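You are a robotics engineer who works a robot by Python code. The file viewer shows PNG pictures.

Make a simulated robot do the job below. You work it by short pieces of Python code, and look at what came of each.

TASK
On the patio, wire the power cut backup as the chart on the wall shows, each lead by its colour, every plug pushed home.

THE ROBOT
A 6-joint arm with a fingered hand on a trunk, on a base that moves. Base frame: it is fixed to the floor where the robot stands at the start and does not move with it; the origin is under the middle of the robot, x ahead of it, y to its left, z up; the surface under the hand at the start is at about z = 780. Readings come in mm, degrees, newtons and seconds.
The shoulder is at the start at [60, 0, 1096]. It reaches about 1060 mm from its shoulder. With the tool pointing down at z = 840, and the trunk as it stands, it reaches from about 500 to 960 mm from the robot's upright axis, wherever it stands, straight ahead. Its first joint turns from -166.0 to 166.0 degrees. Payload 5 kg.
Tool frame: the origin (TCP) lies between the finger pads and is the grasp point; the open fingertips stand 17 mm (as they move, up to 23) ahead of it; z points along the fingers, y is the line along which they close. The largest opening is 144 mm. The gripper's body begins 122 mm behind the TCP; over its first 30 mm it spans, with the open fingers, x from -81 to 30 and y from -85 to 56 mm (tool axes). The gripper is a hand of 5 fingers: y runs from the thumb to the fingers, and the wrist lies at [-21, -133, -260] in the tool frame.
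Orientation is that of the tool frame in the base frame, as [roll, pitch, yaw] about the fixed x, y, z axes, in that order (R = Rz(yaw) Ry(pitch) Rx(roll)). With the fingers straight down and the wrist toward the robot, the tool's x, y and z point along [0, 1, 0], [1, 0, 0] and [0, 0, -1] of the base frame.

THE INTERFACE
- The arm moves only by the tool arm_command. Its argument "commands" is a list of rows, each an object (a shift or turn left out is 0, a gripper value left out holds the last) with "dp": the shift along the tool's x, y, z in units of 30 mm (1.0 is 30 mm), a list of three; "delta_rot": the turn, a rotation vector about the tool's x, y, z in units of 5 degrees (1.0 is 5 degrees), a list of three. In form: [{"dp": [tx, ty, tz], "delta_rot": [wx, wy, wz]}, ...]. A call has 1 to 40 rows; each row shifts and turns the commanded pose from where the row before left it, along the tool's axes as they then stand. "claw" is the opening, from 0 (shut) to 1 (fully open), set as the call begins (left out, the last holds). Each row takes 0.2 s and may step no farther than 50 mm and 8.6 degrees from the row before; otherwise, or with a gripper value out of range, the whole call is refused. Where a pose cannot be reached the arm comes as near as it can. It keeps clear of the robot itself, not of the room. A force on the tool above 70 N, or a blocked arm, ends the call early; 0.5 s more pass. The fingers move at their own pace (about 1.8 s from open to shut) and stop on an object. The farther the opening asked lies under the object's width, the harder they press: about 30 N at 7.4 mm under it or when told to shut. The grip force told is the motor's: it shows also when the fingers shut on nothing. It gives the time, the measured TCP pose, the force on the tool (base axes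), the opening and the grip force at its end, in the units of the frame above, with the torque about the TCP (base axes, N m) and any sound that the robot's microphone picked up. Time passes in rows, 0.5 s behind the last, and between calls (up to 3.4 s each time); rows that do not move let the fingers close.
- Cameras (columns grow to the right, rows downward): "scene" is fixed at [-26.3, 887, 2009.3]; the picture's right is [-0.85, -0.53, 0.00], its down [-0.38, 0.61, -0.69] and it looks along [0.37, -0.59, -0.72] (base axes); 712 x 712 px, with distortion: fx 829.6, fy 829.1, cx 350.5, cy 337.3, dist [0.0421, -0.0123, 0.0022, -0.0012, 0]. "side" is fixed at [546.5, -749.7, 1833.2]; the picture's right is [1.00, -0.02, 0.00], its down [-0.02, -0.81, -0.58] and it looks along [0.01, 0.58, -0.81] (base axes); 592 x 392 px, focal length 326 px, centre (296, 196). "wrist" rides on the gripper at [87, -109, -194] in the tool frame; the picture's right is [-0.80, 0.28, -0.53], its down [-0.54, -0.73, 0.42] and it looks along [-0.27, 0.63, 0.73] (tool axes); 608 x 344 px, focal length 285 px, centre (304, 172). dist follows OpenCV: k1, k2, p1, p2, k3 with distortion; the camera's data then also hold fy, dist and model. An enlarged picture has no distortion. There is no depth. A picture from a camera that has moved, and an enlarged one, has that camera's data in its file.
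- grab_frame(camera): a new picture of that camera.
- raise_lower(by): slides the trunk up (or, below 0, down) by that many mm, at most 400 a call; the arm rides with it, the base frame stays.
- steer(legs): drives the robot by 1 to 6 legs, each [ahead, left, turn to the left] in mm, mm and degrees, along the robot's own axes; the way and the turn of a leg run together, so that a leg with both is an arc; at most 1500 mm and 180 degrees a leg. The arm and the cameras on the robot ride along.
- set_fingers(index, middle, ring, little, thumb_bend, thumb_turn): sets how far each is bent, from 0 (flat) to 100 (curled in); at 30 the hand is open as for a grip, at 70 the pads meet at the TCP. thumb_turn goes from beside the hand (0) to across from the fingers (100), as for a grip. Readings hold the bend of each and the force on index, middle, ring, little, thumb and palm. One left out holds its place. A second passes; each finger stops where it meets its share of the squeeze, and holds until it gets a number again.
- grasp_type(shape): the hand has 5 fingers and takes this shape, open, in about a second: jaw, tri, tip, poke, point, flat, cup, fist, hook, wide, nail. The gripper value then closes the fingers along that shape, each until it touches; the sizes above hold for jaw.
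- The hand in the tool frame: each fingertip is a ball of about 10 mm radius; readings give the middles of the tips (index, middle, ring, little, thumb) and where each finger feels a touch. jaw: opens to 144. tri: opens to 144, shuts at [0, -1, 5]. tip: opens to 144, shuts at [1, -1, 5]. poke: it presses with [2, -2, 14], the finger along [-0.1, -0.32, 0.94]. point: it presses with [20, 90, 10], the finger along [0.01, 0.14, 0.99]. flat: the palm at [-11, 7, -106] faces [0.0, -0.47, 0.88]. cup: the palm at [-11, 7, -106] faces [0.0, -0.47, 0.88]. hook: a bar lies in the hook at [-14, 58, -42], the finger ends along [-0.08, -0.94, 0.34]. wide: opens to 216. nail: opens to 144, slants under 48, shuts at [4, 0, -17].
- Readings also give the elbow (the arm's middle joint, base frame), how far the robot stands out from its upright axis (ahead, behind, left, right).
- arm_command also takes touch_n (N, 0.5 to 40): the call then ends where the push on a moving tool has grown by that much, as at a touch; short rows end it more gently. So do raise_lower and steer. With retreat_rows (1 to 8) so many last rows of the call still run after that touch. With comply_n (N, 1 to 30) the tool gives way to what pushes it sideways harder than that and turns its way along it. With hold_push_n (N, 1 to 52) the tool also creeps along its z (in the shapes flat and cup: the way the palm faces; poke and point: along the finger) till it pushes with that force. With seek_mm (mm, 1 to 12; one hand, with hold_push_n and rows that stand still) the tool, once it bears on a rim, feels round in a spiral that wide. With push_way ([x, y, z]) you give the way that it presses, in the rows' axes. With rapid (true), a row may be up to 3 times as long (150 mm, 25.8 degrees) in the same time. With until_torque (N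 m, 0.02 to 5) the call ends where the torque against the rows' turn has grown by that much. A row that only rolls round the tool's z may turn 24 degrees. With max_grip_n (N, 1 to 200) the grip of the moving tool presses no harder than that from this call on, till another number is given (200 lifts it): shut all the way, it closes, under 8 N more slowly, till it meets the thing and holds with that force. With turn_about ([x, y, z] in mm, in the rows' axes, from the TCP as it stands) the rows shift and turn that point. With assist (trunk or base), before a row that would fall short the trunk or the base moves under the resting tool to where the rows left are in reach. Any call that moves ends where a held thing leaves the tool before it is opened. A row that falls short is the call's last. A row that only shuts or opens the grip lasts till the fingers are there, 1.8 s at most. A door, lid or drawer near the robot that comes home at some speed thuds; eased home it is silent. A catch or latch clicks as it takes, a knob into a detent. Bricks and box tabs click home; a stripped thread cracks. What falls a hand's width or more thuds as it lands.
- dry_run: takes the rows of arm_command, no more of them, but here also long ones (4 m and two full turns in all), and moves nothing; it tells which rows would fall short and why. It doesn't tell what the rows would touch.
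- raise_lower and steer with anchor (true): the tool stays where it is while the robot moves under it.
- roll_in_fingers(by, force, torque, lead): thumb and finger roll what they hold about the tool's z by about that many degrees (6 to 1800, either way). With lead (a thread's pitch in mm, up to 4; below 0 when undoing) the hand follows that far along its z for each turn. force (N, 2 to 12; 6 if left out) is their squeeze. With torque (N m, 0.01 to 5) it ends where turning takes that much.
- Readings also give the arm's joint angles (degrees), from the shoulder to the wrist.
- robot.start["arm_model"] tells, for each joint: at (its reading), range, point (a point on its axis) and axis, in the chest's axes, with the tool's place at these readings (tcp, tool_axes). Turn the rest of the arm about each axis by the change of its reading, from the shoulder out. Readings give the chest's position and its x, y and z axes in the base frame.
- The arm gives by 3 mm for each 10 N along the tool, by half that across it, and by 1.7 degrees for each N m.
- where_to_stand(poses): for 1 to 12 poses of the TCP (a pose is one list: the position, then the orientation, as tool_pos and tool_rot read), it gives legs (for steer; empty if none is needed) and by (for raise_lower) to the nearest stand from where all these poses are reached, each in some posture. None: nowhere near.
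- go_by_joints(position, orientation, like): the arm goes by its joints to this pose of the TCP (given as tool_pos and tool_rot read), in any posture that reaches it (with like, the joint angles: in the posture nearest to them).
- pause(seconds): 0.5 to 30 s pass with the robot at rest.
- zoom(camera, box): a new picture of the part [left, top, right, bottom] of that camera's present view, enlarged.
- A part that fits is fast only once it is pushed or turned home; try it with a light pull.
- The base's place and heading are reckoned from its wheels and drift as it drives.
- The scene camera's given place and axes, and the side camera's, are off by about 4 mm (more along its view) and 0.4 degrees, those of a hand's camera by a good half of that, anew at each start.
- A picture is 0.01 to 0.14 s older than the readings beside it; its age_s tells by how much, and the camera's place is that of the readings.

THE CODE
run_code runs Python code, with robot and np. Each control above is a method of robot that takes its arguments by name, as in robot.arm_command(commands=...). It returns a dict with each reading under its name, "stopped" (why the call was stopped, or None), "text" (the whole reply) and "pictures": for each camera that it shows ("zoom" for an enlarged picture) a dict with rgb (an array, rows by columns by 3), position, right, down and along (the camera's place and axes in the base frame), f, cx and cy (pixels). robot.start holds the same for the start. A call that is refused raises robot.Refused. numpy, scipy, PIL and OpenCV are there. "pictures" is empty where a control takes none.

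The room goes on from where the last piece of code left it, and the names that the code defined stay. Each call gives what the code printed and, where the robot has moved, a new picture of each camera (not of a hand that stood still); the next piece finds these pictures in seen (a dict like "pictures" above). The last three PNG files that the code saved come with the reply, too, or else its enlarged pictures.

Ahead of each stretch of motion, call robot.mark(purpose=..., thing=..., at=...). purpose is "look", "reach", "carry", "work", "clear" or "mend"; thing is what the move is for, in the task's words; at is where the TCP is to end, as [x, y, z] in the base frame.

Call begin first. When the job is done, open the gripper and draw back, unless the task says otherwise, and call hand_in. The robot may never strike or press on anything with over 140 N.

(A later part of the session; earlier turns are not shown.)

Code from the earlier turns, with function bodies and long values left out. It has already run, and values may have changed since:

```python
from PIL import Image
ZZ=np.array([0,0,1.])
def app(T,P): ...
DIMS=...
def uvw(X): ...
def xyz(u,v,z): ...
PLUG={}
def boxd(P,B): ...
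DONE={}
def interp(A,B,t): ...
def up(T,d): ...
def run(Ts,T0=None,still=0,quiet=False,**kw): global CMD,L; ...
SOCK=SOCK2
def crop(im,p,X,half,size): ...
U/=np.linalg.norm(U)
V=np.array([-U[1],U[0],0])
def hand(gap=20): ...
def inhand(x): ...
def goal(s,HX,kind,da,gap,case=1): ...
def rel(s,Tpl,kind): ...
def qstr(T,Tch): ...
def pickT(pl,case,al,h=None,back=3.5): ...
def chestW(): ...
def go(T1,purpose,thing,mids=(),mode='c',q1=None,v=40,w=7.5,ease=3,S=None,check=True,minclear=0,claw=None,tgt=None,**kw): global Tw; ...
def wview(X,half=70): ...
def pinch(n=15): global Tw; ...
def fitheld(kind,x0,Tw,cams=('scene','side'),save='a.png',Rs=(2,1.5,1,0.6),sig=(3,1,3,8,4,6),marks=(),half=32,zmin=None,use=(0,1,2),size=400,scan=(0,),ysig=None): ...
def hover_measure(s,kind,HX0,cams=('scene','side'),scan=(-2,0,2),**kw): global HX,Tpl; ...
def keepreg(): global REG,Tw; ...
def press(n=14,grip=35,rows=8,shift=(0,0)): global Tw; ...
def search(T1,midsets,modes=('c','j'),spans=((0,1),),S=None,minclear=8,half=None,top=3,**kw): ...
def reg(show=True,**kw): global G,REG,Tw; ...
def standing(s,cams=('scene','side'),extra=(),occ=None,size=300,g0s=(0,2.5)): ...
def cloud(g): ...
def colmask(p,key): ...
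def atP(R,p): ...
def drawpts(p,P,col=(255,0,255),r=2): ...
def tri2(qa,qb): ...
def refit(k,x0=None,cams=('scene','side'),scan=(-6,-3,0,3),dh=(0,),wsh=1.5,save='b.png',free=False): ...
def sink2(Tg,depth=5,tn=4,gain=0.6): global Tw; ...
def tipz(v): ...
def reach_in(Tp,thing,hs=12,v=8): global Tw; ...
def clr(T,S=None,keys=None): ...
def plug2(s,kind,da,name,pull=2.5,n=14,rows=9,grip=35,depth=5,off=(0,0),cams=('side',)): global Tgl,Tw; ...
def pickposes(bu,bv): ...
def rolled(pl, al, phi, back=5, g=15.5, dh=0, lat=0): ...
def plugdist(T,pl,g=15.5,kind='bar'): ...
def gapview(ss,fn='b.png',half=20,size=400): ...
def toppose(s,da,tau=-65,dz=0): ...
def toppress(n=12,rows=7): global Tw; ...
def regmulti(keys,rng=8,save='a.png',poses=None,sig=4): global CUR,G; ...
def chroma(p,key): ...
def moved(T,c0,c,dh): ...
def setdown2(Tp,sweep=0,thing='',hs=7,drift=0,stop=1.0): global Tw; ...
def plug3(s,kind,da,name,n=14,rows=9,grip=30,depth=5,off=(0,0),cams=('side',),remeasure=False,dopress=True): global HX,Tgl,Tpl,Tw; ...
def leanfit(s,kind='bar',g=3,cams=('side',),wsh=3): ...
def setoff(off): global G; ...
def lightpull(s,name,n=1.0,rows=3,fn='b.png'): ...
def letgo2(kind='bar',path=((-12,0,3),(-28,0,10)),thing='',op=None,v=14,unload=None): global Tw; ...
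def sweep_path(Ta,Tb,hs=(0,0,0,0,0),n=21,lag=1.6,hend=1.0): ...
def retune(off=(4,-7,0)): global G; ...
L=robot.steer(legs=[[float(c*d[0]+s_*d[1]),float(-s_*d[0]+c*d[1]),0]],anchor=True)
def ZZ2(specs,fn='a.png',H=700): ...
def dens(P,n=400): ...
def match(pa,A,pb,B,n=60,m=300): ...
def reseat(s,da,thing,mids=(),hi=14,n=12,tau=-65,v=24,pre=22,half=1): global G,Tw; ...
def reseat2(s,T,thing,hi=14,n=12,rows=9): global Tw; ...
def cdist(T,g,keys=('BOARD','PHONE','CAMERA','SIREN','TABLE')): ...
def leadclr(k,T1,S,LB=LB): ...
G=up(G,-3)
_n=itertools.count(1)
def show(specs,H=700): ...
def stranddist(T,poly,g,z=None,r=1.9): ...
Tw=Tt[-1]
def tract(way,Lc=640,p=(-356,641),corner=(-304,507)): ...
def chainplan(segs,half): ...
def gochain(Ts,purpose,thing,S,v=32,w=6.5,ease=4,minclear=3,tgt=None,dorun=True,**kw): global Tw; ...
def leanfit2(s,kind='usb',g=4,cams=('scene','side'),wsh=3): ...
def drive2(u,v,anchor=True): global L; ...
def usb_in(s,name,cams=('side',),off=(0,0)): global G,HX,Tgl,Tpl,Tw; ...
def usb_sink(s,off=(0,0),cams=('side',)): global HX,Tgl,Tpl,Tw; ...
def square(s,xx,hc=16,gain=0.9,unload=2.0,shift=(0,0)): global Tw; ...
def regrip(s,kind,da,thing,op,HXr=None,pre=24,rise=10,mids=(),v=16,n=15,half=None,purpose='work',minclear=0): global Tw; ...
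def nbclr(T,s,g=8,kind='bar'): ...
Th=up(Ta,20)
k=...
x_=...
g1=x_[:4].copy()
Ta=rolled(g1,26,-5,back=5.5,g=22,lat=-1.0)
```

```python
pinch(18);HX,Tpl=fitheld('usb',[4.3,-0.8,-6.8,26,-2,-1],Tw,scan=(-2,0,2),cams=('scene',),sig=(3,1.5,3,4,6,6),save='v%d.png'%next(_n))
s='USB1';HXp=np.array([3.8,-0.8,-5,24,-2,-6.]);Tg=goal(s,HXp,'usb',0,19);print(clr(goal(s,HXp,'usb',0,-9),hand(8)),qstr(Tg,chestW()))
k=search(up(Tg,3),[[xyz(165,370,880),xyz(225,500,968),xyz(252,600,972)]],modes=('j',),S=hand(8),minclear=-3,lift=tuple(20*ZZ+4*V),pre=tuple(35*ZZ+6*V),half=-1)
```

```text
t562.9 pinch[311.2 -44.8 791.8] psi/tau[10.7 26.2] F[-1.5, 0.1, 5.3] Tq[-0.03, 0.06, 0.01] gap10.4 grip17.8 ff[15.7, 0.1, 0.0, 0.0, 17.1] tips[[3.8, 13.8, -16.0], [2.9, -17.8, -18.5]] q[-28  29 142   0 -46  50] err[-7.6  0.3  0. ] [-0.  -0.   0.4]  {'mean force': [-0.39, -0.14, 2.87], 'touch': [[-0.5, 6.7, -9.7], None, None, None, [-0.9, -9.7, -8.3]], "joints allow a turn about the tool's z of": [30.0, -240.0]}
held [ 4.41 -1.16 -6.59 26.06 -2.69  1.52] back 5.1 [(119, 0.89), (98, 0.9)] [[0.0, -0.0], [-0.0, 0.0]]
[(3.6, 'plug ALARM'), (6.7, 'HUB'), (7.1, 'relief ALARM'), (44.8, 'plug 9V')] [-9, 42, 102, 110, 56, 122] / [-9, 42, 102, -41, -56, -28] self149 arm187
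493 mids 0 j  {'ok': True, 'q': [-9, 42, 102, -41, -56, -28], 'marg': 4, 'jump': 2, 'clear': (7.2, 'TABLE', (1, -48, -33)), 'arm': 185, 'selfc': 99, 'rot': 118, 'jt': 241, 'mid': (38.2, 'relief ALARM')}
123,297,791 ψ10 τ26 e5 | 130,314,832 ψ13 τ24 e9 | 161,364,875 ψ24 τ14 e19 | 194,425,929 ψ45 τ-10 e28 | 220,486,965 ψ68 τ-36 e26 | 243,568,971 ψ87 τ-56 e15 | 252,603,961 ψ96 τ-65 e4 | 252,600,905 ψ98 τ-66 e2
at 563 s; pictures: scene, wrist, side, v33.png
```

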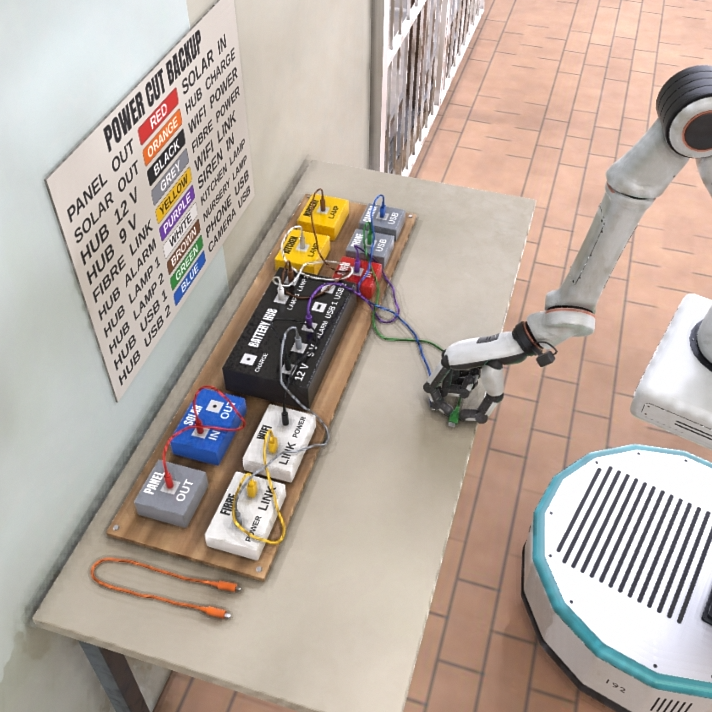

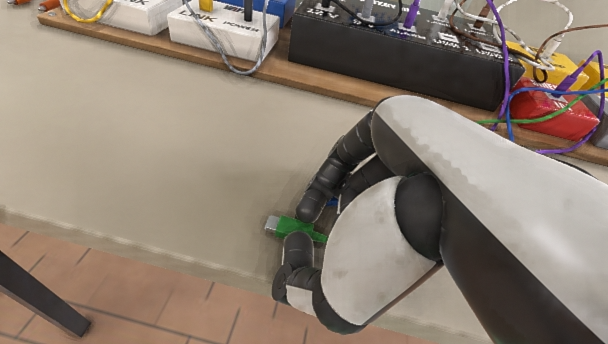

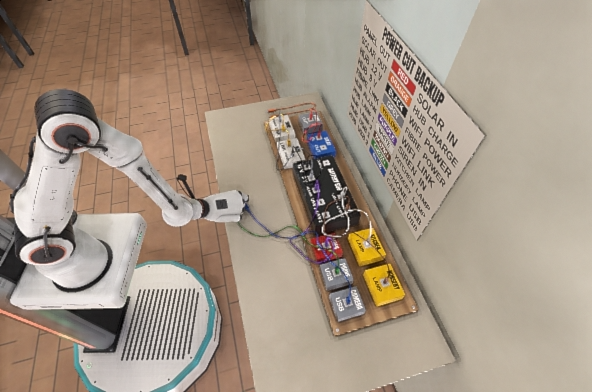

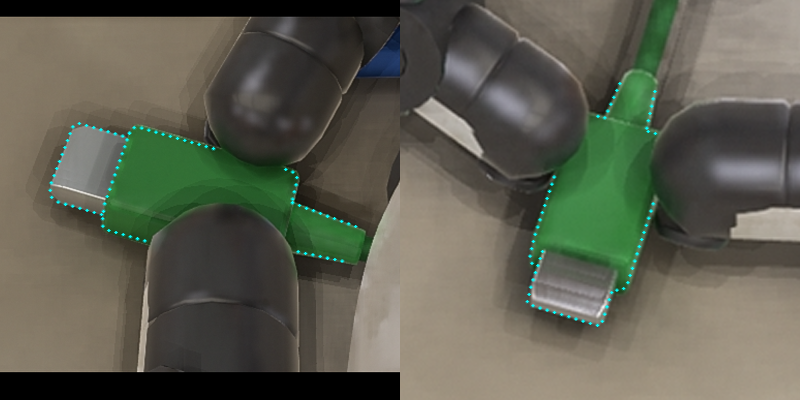

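```python
go(up(Tg,3),'carry','green plug to HUB USB 1',S=hand(8),minclear=-3,v=28,w=6.5,ease=4,**k)
G=up(G,-2);keepreg();reg(rng=10);CUR='gr';e=hover_measure(s,'usb',HXp,sig=(3,1.5,3,8,8,12))
```

```text
24 {'ok': True, 'q': [-9, 42, 102, -41, -56, -28], 'marg': 4, 'jump': 1, 'clear': (7.2, 'TABLE', (1, -48, -33)), 'arm': 185, 'selfc': 99, 'rot': 118, 'jt': 241, 'mid': (31.5, 'relief ALARM')}
t568.1 pinch[636.8 -91.6 902.8] psi/tau[ 98.8 -65.9] F[-0.4, -1.7, 0.7] Tq[0.1, 0.06, 0.04] gap6.7 grip18.1 ff[17.7, 0.0, 0.0, 0.1, 17.2] tips[[3.4, 13.9, -15.0], [2.5, -17.6, -16.0]] q[ -9  43 102 -40 -56 -28] err[-7.5  2.1 -2.7] [0.6 0.3 0.3]  {'touch': [[-0.5, 6.6, -7.5], None, None, None, [-1.2, -10.0, -8.3]], "joints allow a turn about the tool's z of": [260.0, -70.0]}
pnp [-0.81 -2.14  1.47  0.1  -0.25 -0.07] sd [0.14 0.05 0.02] PANEL:0.7 CHARGE:0.5 9V:0.4 12V:0.6 ALARM:0.9 USB1:1.0 LAMP1:0.8 USB2:0.5 LAMP2:0.5 
pnp [ 0.02  0.02 -0.01  0.   -0.01 -0.01] sd [0.13 0.05 0.02] PANEL:0.7 CHARGE:0.5 9V:0.4 12V:0.6 ALARM:0.9 USB1:1.0 LAMP1:0.8 USB2:0.6 LAMP2:0.5 
held [ 3.44 -0.76 -3.23 28.31 -2.17 -1.98] back 6.2 [(121, 0.7), (15, 0.4), (52, 0.71)] [[-0.0, -0.0], [-0.1, -0.0], [0.0, -0.1]]
tip-socket (u,v,z) [ 1.72  2.19 16.23] lean(u,v) deg [0.1 4.2] yaw -4.4
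at 568 s; pictures: scene, wrist, side, a.png
```

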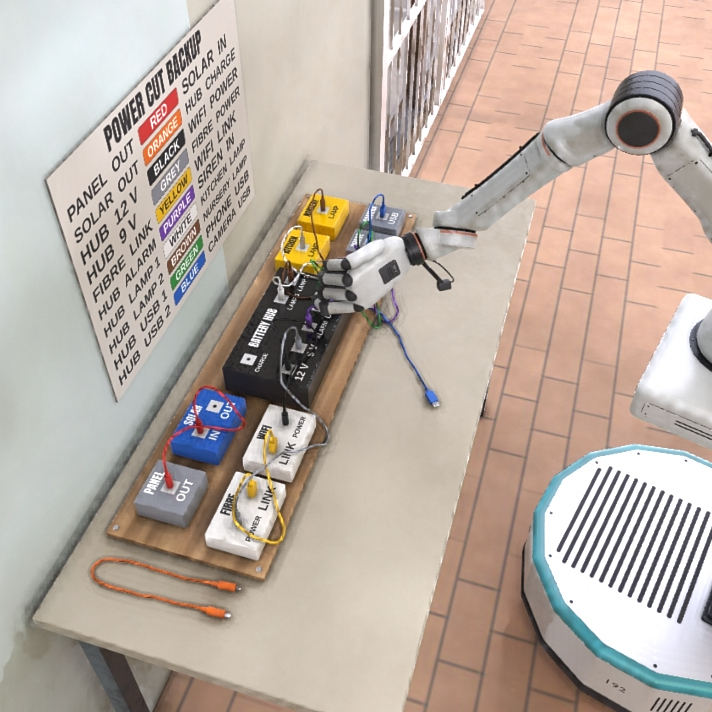

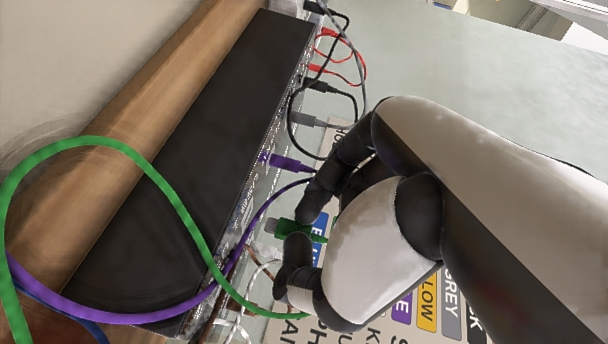

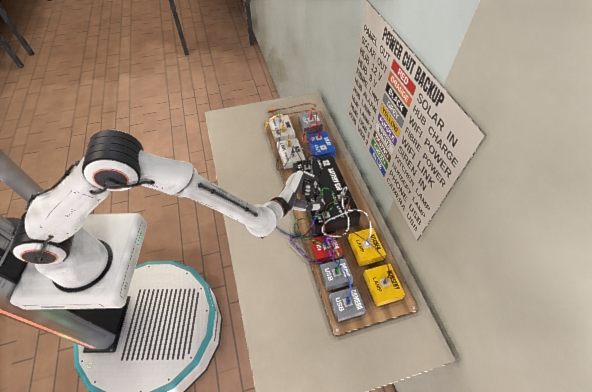

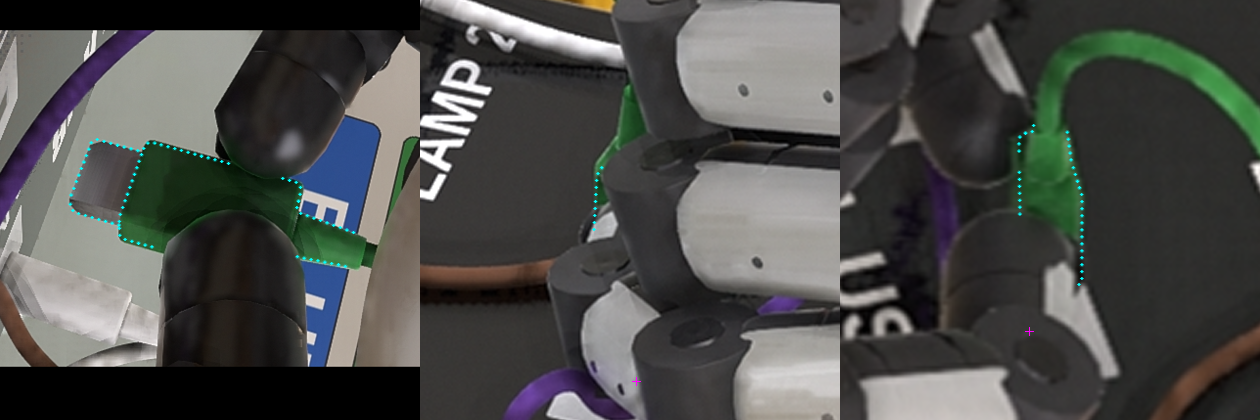

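```python
HX,Tpl=fitheld('usb',HX,Tw,cams=('side',),sig=(3,1.5,3,8,8,12),save=None);rel(s,Tpl,'usb')
e=usb_in('USB1',('green','HUB USB 1'));print(uvw(L['force']),L.get('touch'))
```

```text
held [ 3.52 -0.9  -3.49 28.07 -2.32 -3.96] back 6.1 [(123, 0.74), (51, 0.61)] [[-0.0, -0.0], [0.1, -0.1]]
tip-socket (u,v,z) [ 1.88  1.81 16.24] lean(u,v) deg [0.2 4. ] yaw -2.4
pnp [-1.12 -0.02  0.04 -0.11  0.03 -0.11] sd [0.13 0.05 0.03] PANEL:0.7 W_POW:0.8 CHARGE:0.5 9V:0.6 ALARM:0.8 12V:0.7 USB1:0.4 USB2:0.7 LAMP2:0.6 LAMP1:0.8 
at 3.5: reading [0.43 1.35 4.61] camera [0.21 0.25 4.63]
held [ 3.68 -1.03 -3.61 26.17 -3.83 -7.59] back 5.8 [(124, 0.76), (48, 0.9)] [[-0.0, -0.0], [0.0, -0.1]]
tip-socket (u,v,z) [ 0.9  -0.83  4.59] lean(u,v) deg [ 1.5 -2.2] yaw 3.7
[1.29 0.18 1.4 ] [[-1.4, 6.3, -8.1], None, None, None, [-1.0, -10.8, -8.0]]
at 569 s; pictures: scene, wrist, side, v34.png
```

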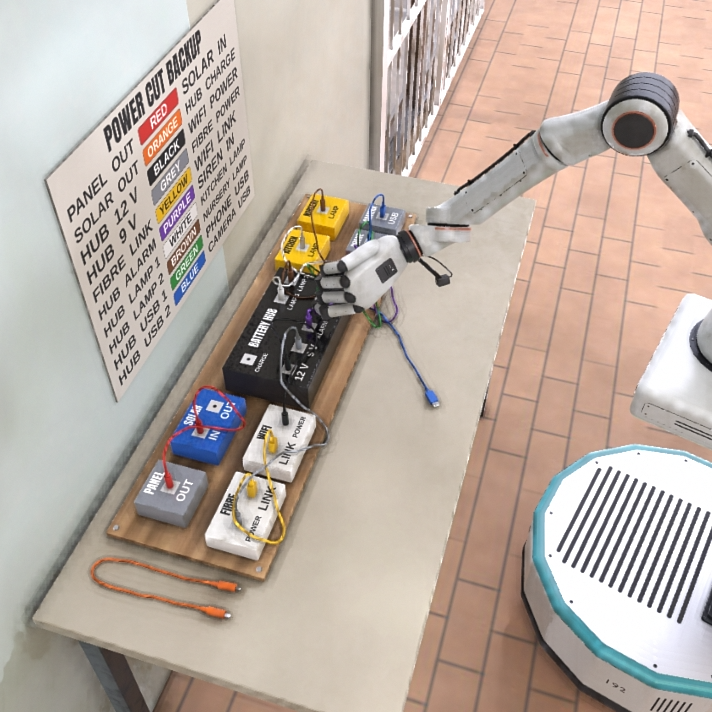

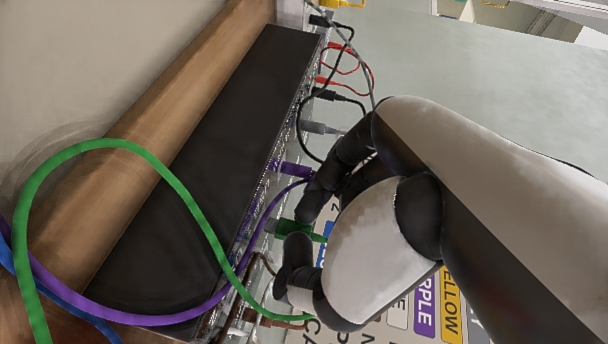

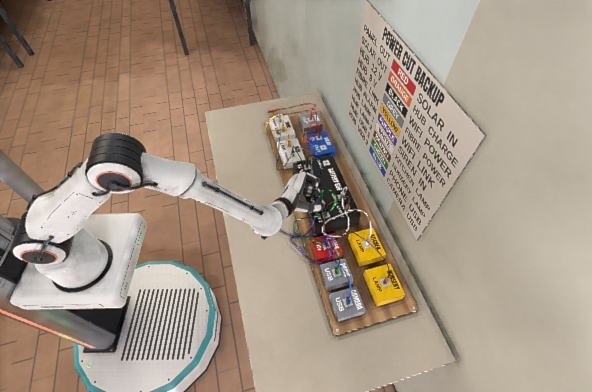

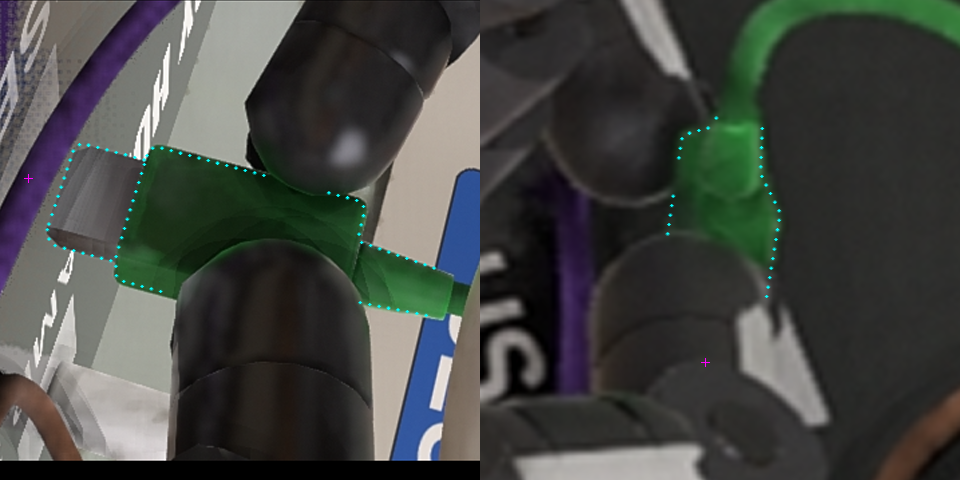

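```python
def usb_sink2(s,off=(0,0),cams=('side',),gain=0.8):
    global Tw,HX,Tpl,Tgl
    Tg=goal(s,HX,'usb',0,0);Tr=interp(Tw,Tg,gain);Tr=up(Tr,SOCK[s]+off[0]*U+off[1]*V-app(Tr@inhand(HX),[0,0,DIMS['usb']['L']/2+DIMS['usb']['nL']]));Tgl=Tr
    h0=(Tw[:3,3]-Tr[:3,3])[2];Ts=[interp(Tw,up(Tr,2.0),0.5),up(Tr,2.0)]+[up(Tr,h) for h in np.arange(1.0,-5.1,-1.2)]
    run(Ts,T0=Tw,touch_n=4,quiet=True);keepreg();d=uvw(Tw[:3,3]-Tr[:3,3]);print('entered',d,'F',uvw(L['force']),'stop' if L['stopped'] else '',L.get('heard',''))
    HX,Tpl=fitheld('usb',HX,Tw,marks=[SOCK[s]],half=30,size=480,cams=cams,sig=(2,1,2,4,3,4),zmin=SOCK[s][2]+0.5,save='v%d.png'%next(_n));rel(s,Tpl,'usb');return d
d=usb_sink2('USB1',off=(0,-0.2))
```

```text
entered [-1.04 -0.72 -1.27] F [ 0.78 -1.75  1.  ] stop 
held [ 3.48 -0.85 -3.27 26.94 -4.37 -7.87] back 5.9 [(105, 0.74), (54, 0.85)] [[0.0, -0.0], [0.1, 0.0]]
tip-socket (u,v,z) [-0.89 -0.11 -1.24] lean(u,v) deg [0.9 0.5] yaw 1.3
at 571 s; pictures: scene, wrist, side, v35.png
```

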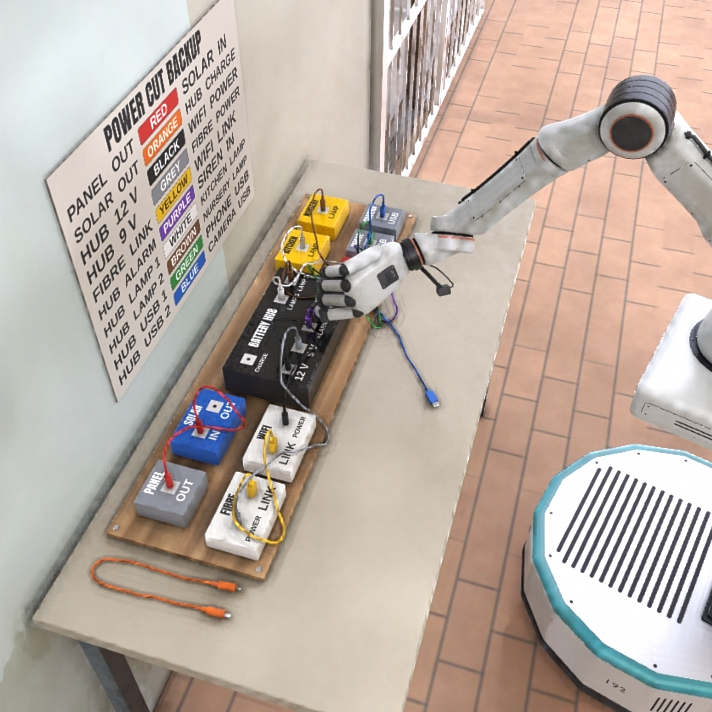

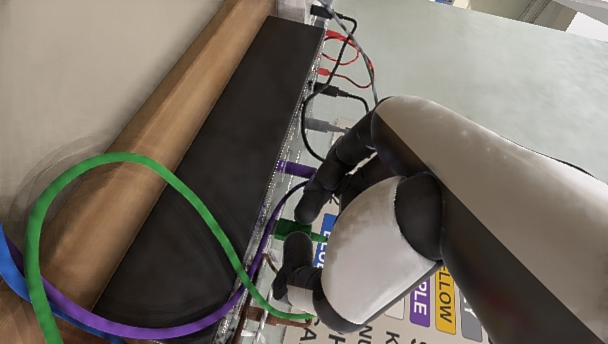

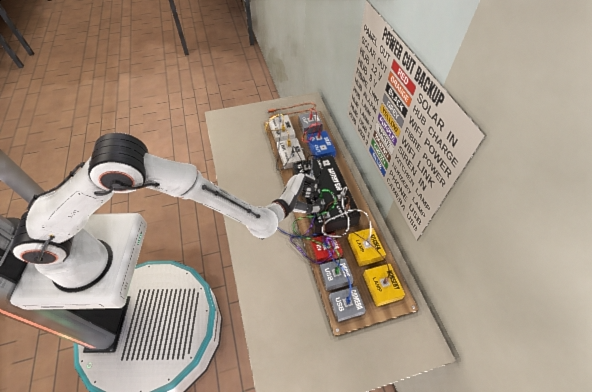

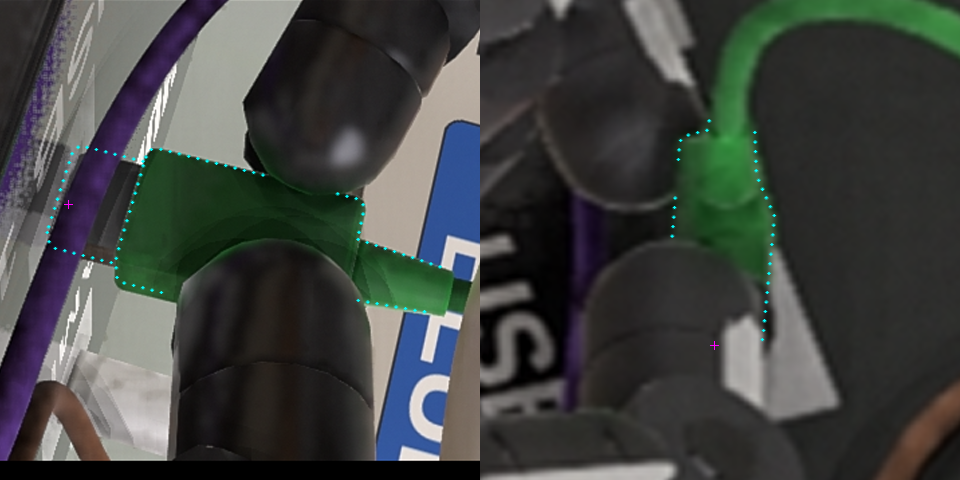

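```python
h=press(n=14,rows=11,grip=30,shift=(0.4,-1.3));print(uvw(L['force']),L['finger_gap']);xx,Tp_=leanfit2('USB1',g=0.5 if 'snap' in h else 4,cams=('side',))
```

```text
press: sank 6.8 F [-1.6, 1.3, 13.5] mean [-1.99, 0.87, 10.55] grip 30.6 [[-2.4, 6.8, -7.0], None, None, None, [-4.3, -8.9, -8.3]] heard:  
[-1.66 -1.22 13.5 ] 4.8
gap, top leans toward (u,v), yaw [ 6.02 -2.76  1.4   4.3 ] [(107, 0.79), (63, 0.84)] [[-0.9, -0.6], [0.0, -0.0]]
at 574 s; pictures: scene, wrist, side, v36.png
```

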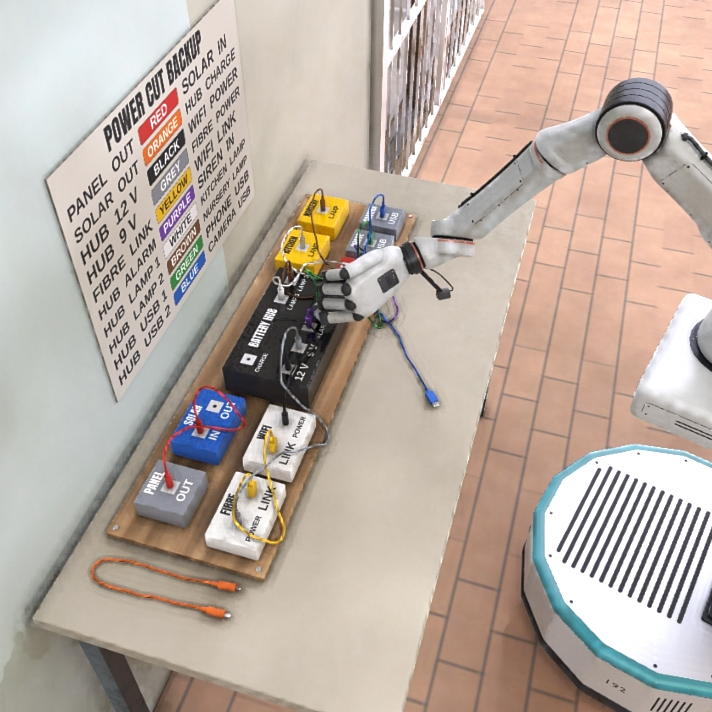

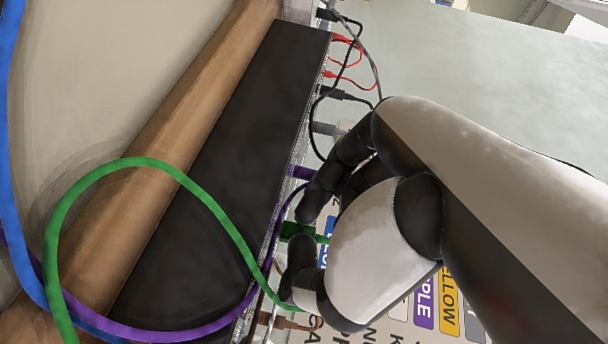

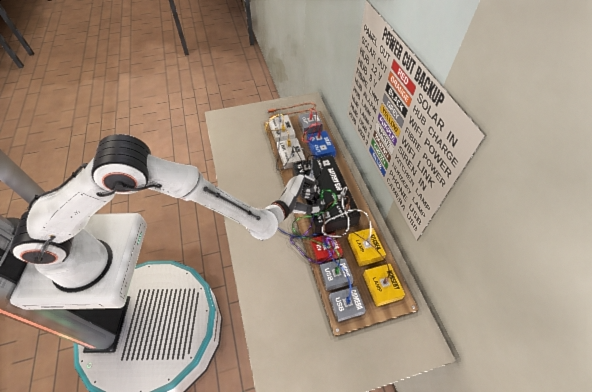

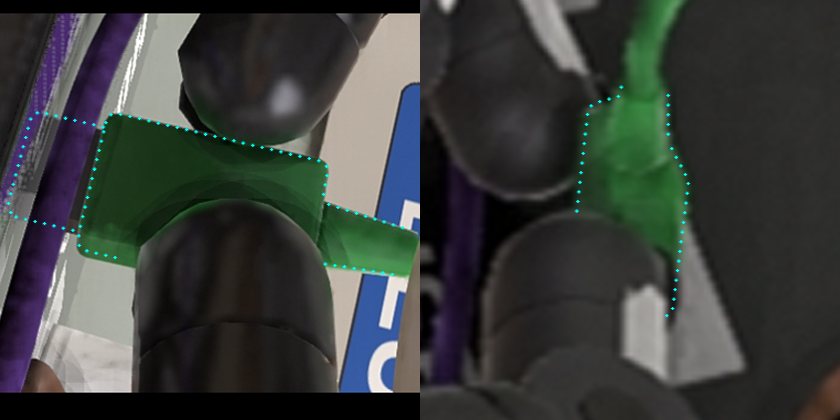

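```python
square('USB1',xx,hc=14,gain=0.85,shift=(-0.2,0))
h=press(n=14,rows=10,grip=30);print(uvw(L['force']),L['finger_gap']);xx,Tp_=leanfit2('USB1',g=0.5 if 'snap' in h else 4,cams=('side',))
```

```text
squared: F [-0.96 -1.71  8.2 ] 
press: sank 2.1 F [-2.1, 0.1, 12.1] mean [-1.95, -0.09, 12.4] grip 30.2 [[-1.7, 6.1, -6.5], None, None, None, [-2.2, -10.3, -7.4]] heard:  
[-0.62 -2.01 12.1 ] 4.0
gap, top leans toward (u,v), yaw [4.4  0.88 2.   4.62] [(85, 0.74), (65, 0.88)] [[-1.0, -1.2], [0.0, -0.0]]
at 577 s; pictures: scene, wrist, side, v37.png
```

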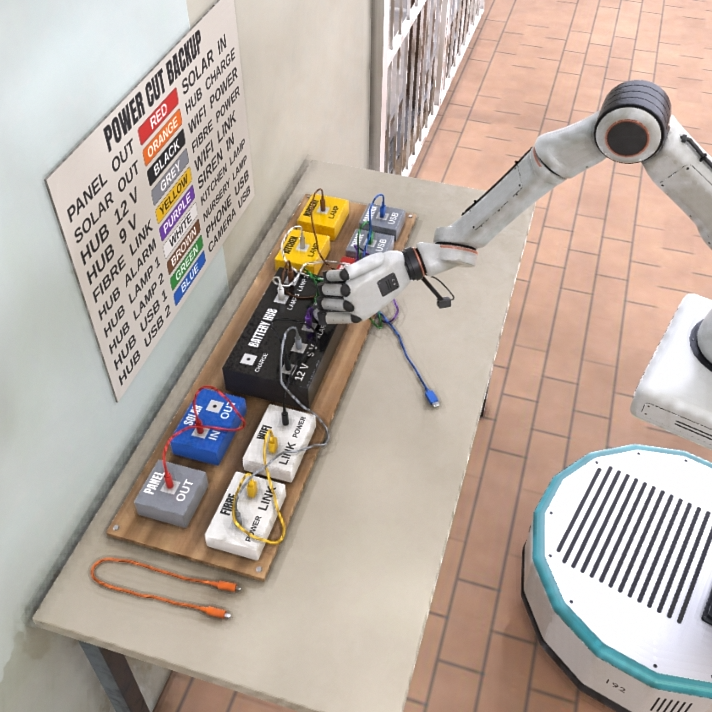

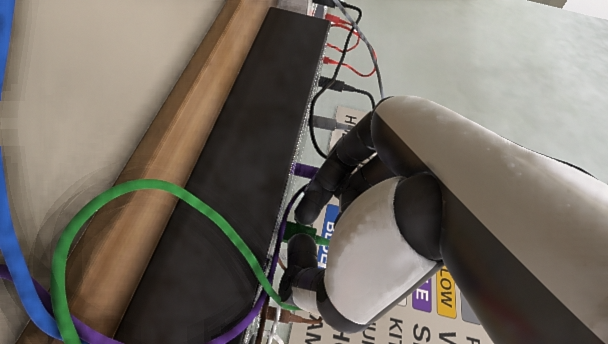

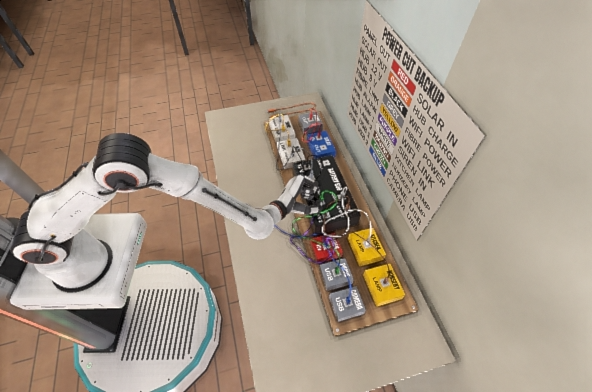

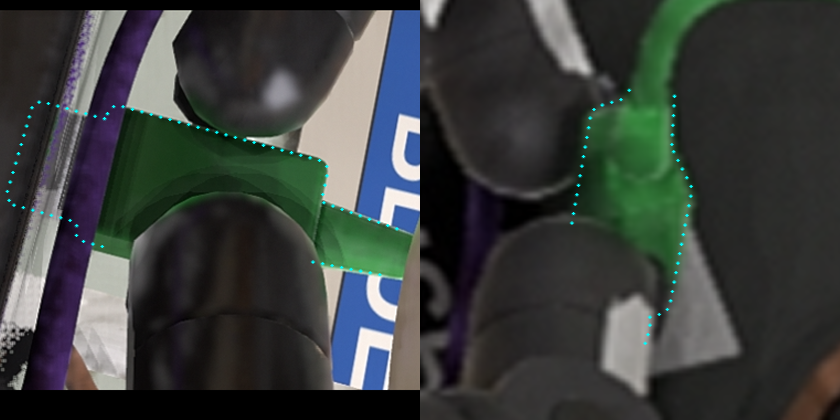

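```python
x2=np.array([0,0,0,0.5,0,3.0]);square('USB1',x2,hc=14,gain=0.9,shift=(-0.2,-1.8))
h=press(n=15,rows=10,grip=30);print(uvw(L['force']),L['finger_gap']);xx,Tp_=leanfit2('USB1',g=0.5 if 'snap' in h else 4,cams=('side',))
```

```text
squared: F [0.15 0.99 7.4 ] 
press: sank 3.2 F [0.5, -1.5, 15.1] mean [0.34, -0.85, 13.11] grip 30.4 [[-1.2, 6.2, -6.4], None, None, None, [-1.8, -11.7, -5.6]] heard: snap 
[ 1.58  0.11 15.1 ] 3.1
gap, top leans toward (u,v), yaw [ 0.67  0.67 -0.23  3.96] [(67, 0.87), (57, 0.89)] [[-1.7, -3.0], [-0.0, -0.0]]
at 580 s; pictures: scene, wrist, side, v38.png
```

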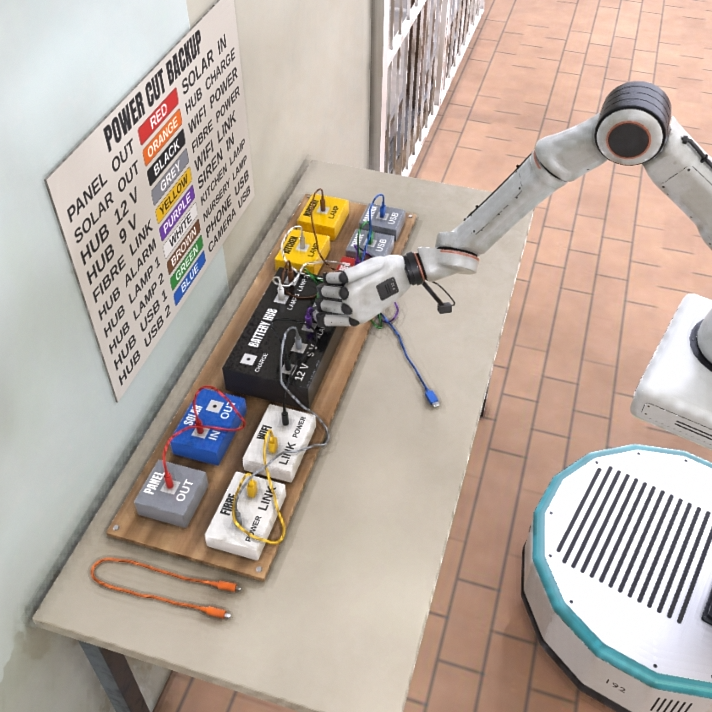

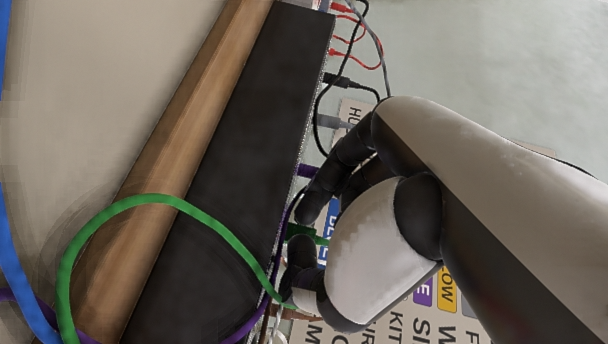

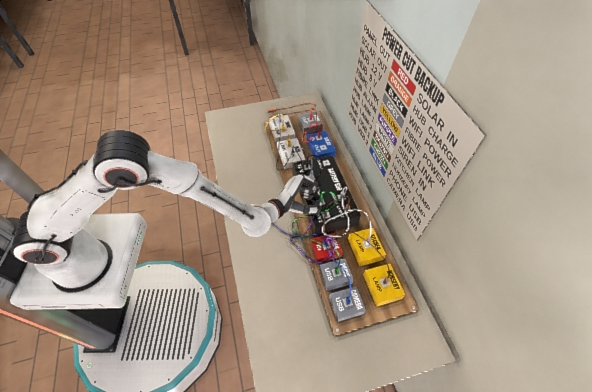

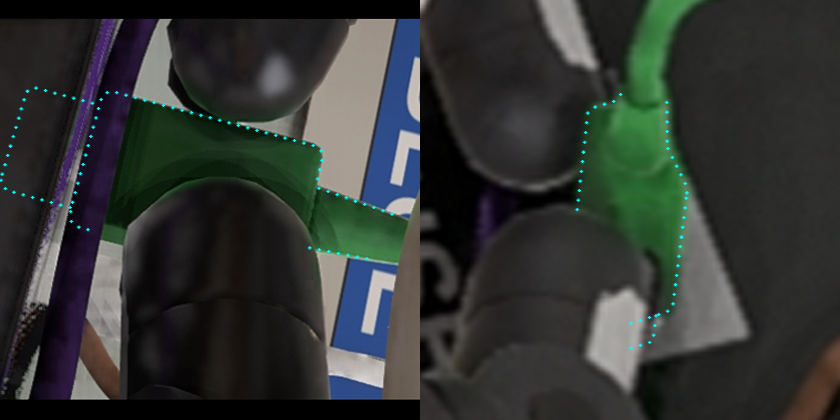

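```python
DONE['USB1']='gr1'
letgo2('usb',path=((-12,-1,4),(-28,-2,24),(-60,0,62)),thing='green plug in HUB USB 1',op=20)
reg(rng=8);gapview(['USB1','ALARM'],fn='v%d.png'%next(_n),half=14,size=450);CUR=None;standing('USB1');standing('ALARM')
show([('scene',[295,245,405,355]),('side',[282,178,362,258])],H=800)
```

```text
t582.4 pinch[572.  -94.2 930.1] psi/tau[ 92.1 -64.7] F[-0.1, 0.5, -0.3] Tq[0.0, -0.02, -0.04] gap21.4 grip0.1 ff[0.1, 0.0, 0.0, 0.1, 0.0] tips[[4.3, 21.3, -16.2], [2.4, -21.3, -18.1]] q[-12  32 117 -26 -56 -35] err[-7.6  0.4 -4.1] [-0.2  0.4  0.2]  {"joints allow a turn about the tool's z of": [260.0, -50.0]}
pnp [ 1.58  0.18 -1.13  0.16 -0.1   0.11] sd [0.14 0.06 0.04] PANEL:0.6 SOL_IN:0.8 W_POW:0.8 CHARGE:0.6 9V:0.6 12V:0.8 ALARM:0.8 USB1:0.7 LAMP1:0.4 USB2:0.5 LAMP2:0.6 
USB1 gap 1.3 lean [0.5 0.3] [(87, 0.32), (74, 0.85)]
ALARM gap 0.3 lean [-2.4 -0.2] [(66, 0.94), (61, 0.92)]
at 582 s; pictures: scene, wrist, side, v39.png, v40.png
```

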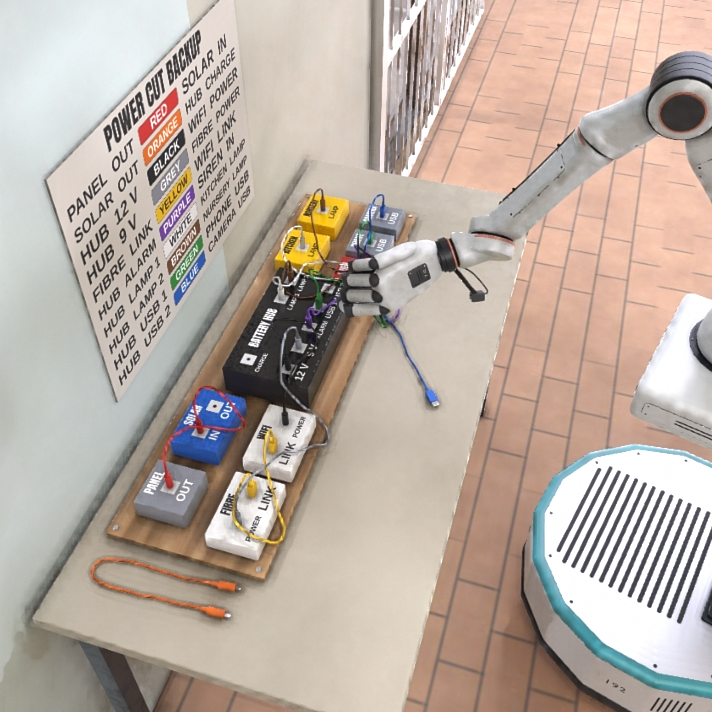

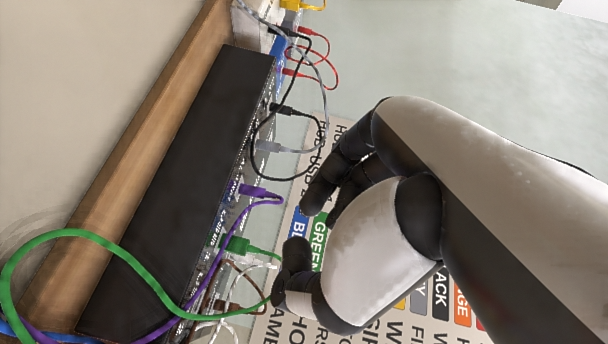

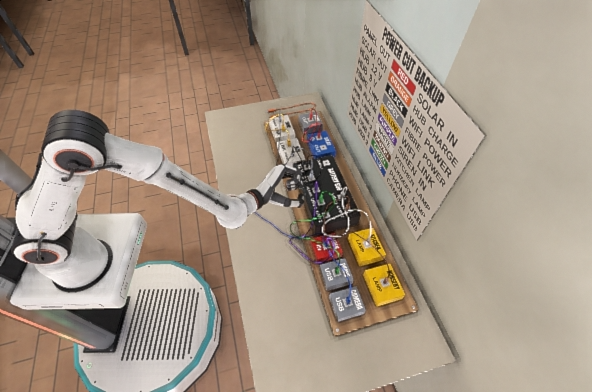

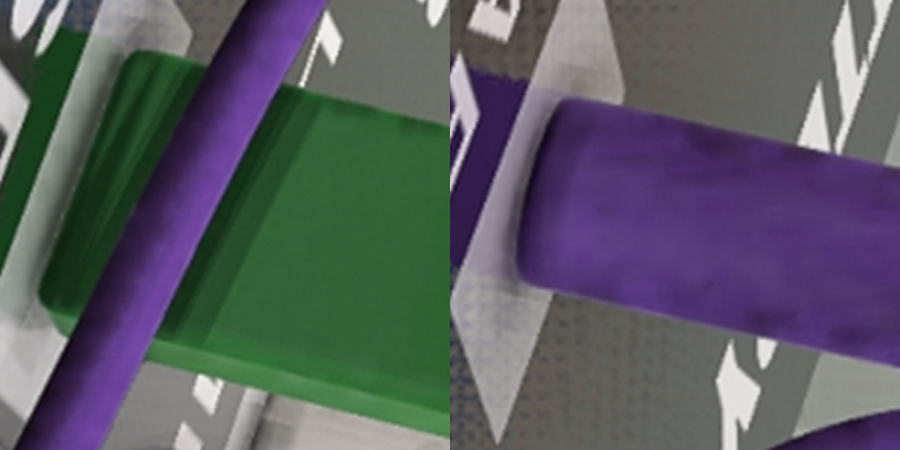

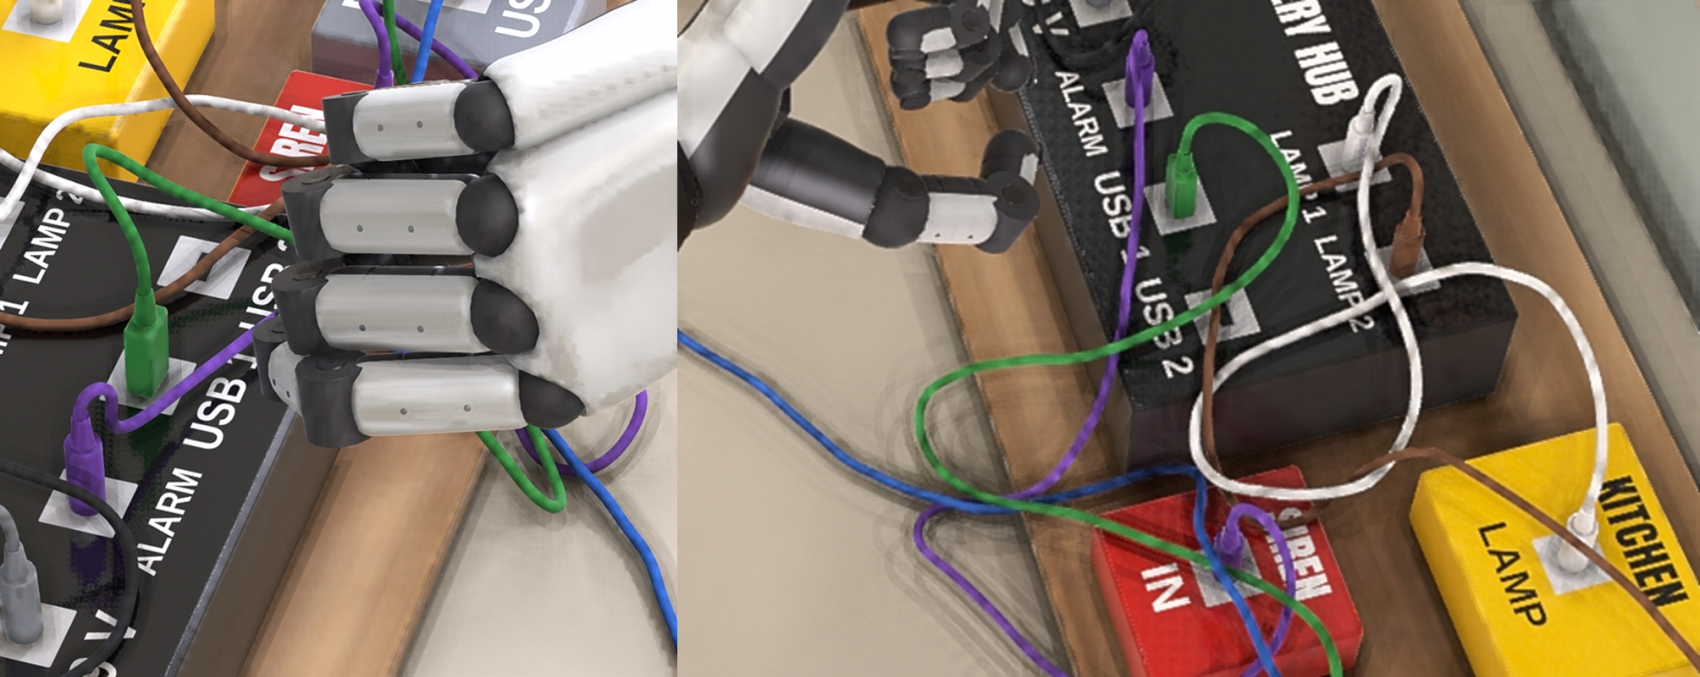

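```python
import inspect
print([k for k in DONE])
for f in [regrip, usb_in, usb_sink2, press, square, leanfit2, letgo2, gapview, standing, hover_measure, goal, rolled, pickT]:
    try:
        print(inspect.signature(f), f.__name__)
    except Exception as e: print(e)
show([('scene',(330,280,560,470)),('side',(180,90,330,210))],H=700)
```

```text
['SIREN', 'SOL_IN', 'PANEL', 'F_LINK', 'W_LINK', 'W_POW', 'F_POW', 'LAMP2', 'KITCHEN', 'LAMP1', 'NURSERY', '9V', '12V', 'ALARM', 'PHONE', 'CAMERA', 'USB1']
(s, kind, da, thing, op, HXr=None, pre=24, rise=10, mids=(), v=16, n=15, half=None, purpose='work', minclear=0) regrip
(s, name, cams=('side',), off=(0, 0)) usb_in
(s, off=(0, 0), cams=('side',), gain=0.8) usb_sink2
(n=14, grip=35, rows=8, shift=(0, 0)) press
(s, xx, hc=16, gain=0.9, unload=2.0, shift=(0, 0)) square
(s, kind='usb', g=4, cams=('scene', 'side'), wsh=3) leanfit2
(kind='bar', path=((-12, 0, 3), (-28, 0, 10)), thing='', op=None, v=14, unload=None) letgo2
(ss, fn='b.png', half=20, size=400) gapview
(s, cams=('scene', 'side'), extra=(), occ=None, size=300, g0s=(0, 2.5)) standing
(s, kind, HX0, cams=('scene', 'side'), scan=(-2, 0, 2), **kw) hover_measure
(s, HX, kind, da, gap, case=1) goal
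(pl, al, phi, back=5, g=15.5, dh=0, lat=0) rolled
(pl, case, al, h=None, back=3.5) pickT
at 582 s; pictures: v41.png
```

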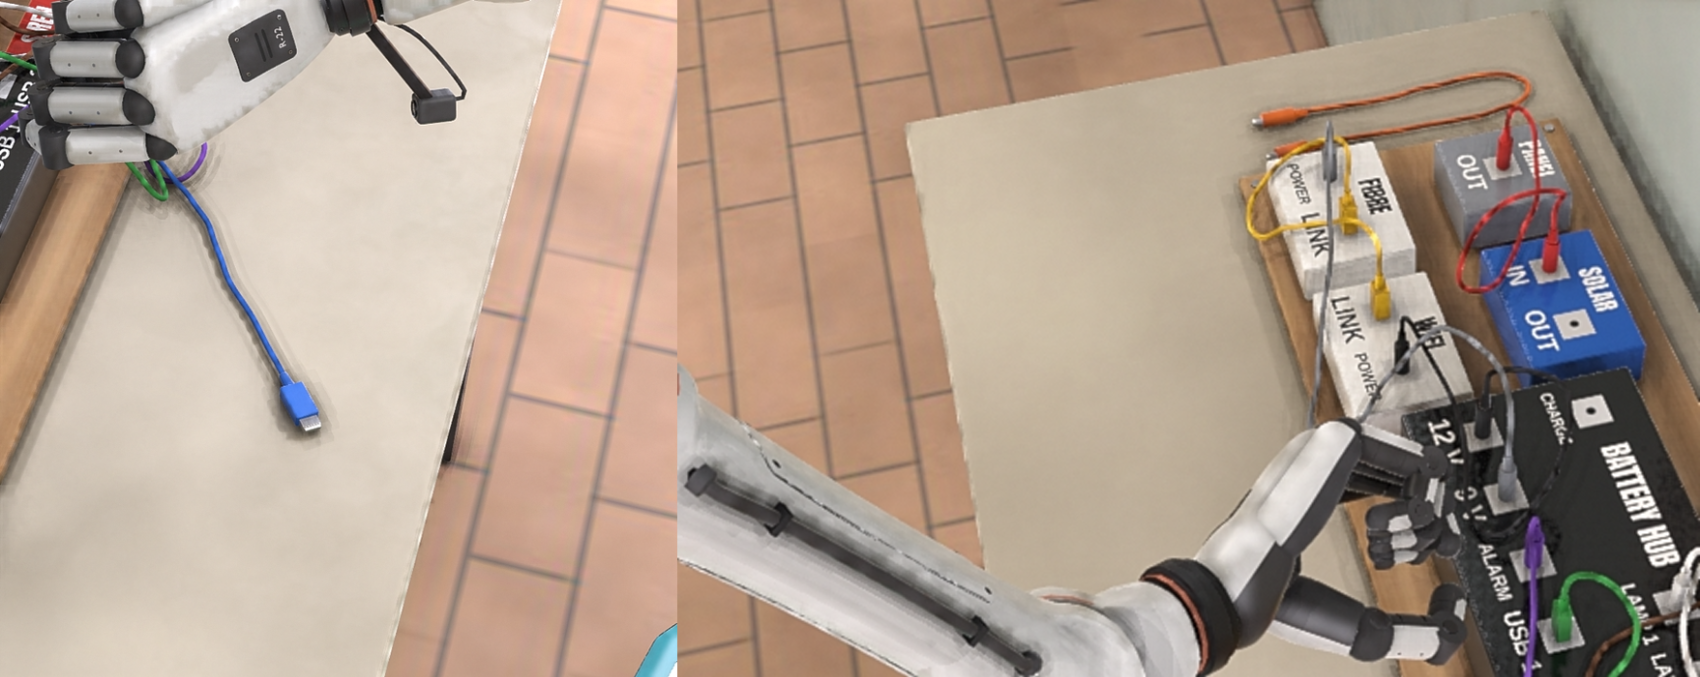

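```python
gapview(['USB1','PHONE','CAMERA'],fn='v%d.png'%next(_n))
```

```text
at 582 s; pictures: v42.png
```

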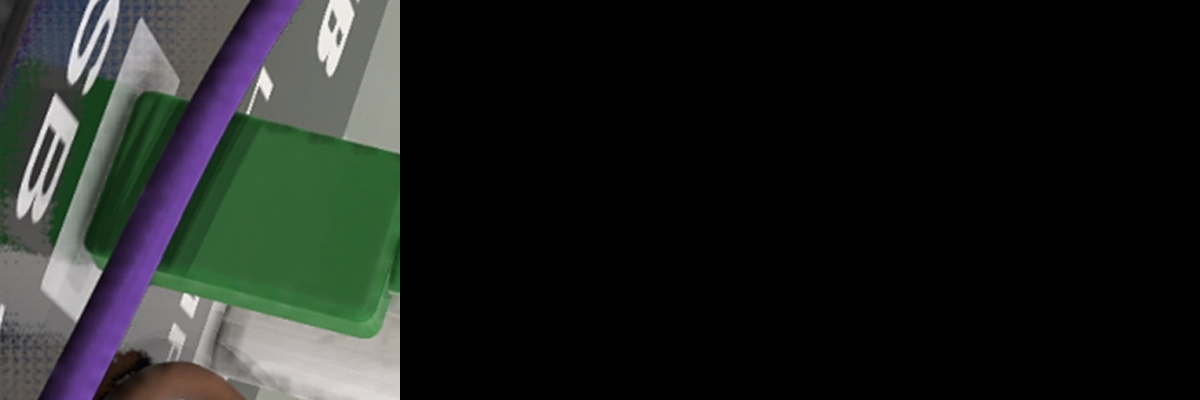

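```python
p=wview(SOCK['USB1']+2*ZZ,18)
d=p['position']-SOCK['USB1'];print('cam rel',uvw(d),'elev',np.degrees(np.arctan2(d[2],np.hypot(d[0],d[1]))))
im=crop(p['rgb'],p,SOCK['USB1']+2*ZZ,13,800)
Image.fromarray(im).save('v%d.png'%next(_n))
xx,_=leanfit2('USB1',g=0.5,cams=('side','scene'))
```

```text
cam rel [  46.04 -288.81   66.59] elev 12.827430660066911
gap, top leans toward (u,v), yaw [ 0.57 -0.18  0.18 -5.64] [(111, 0.93), (75, 0.55), (74, 0.72)] [[-0.6, -0.3], [0.0, 0.0], [-0.0, 0.0]]
at 582 s; pictures: v43.png, v44.png
```

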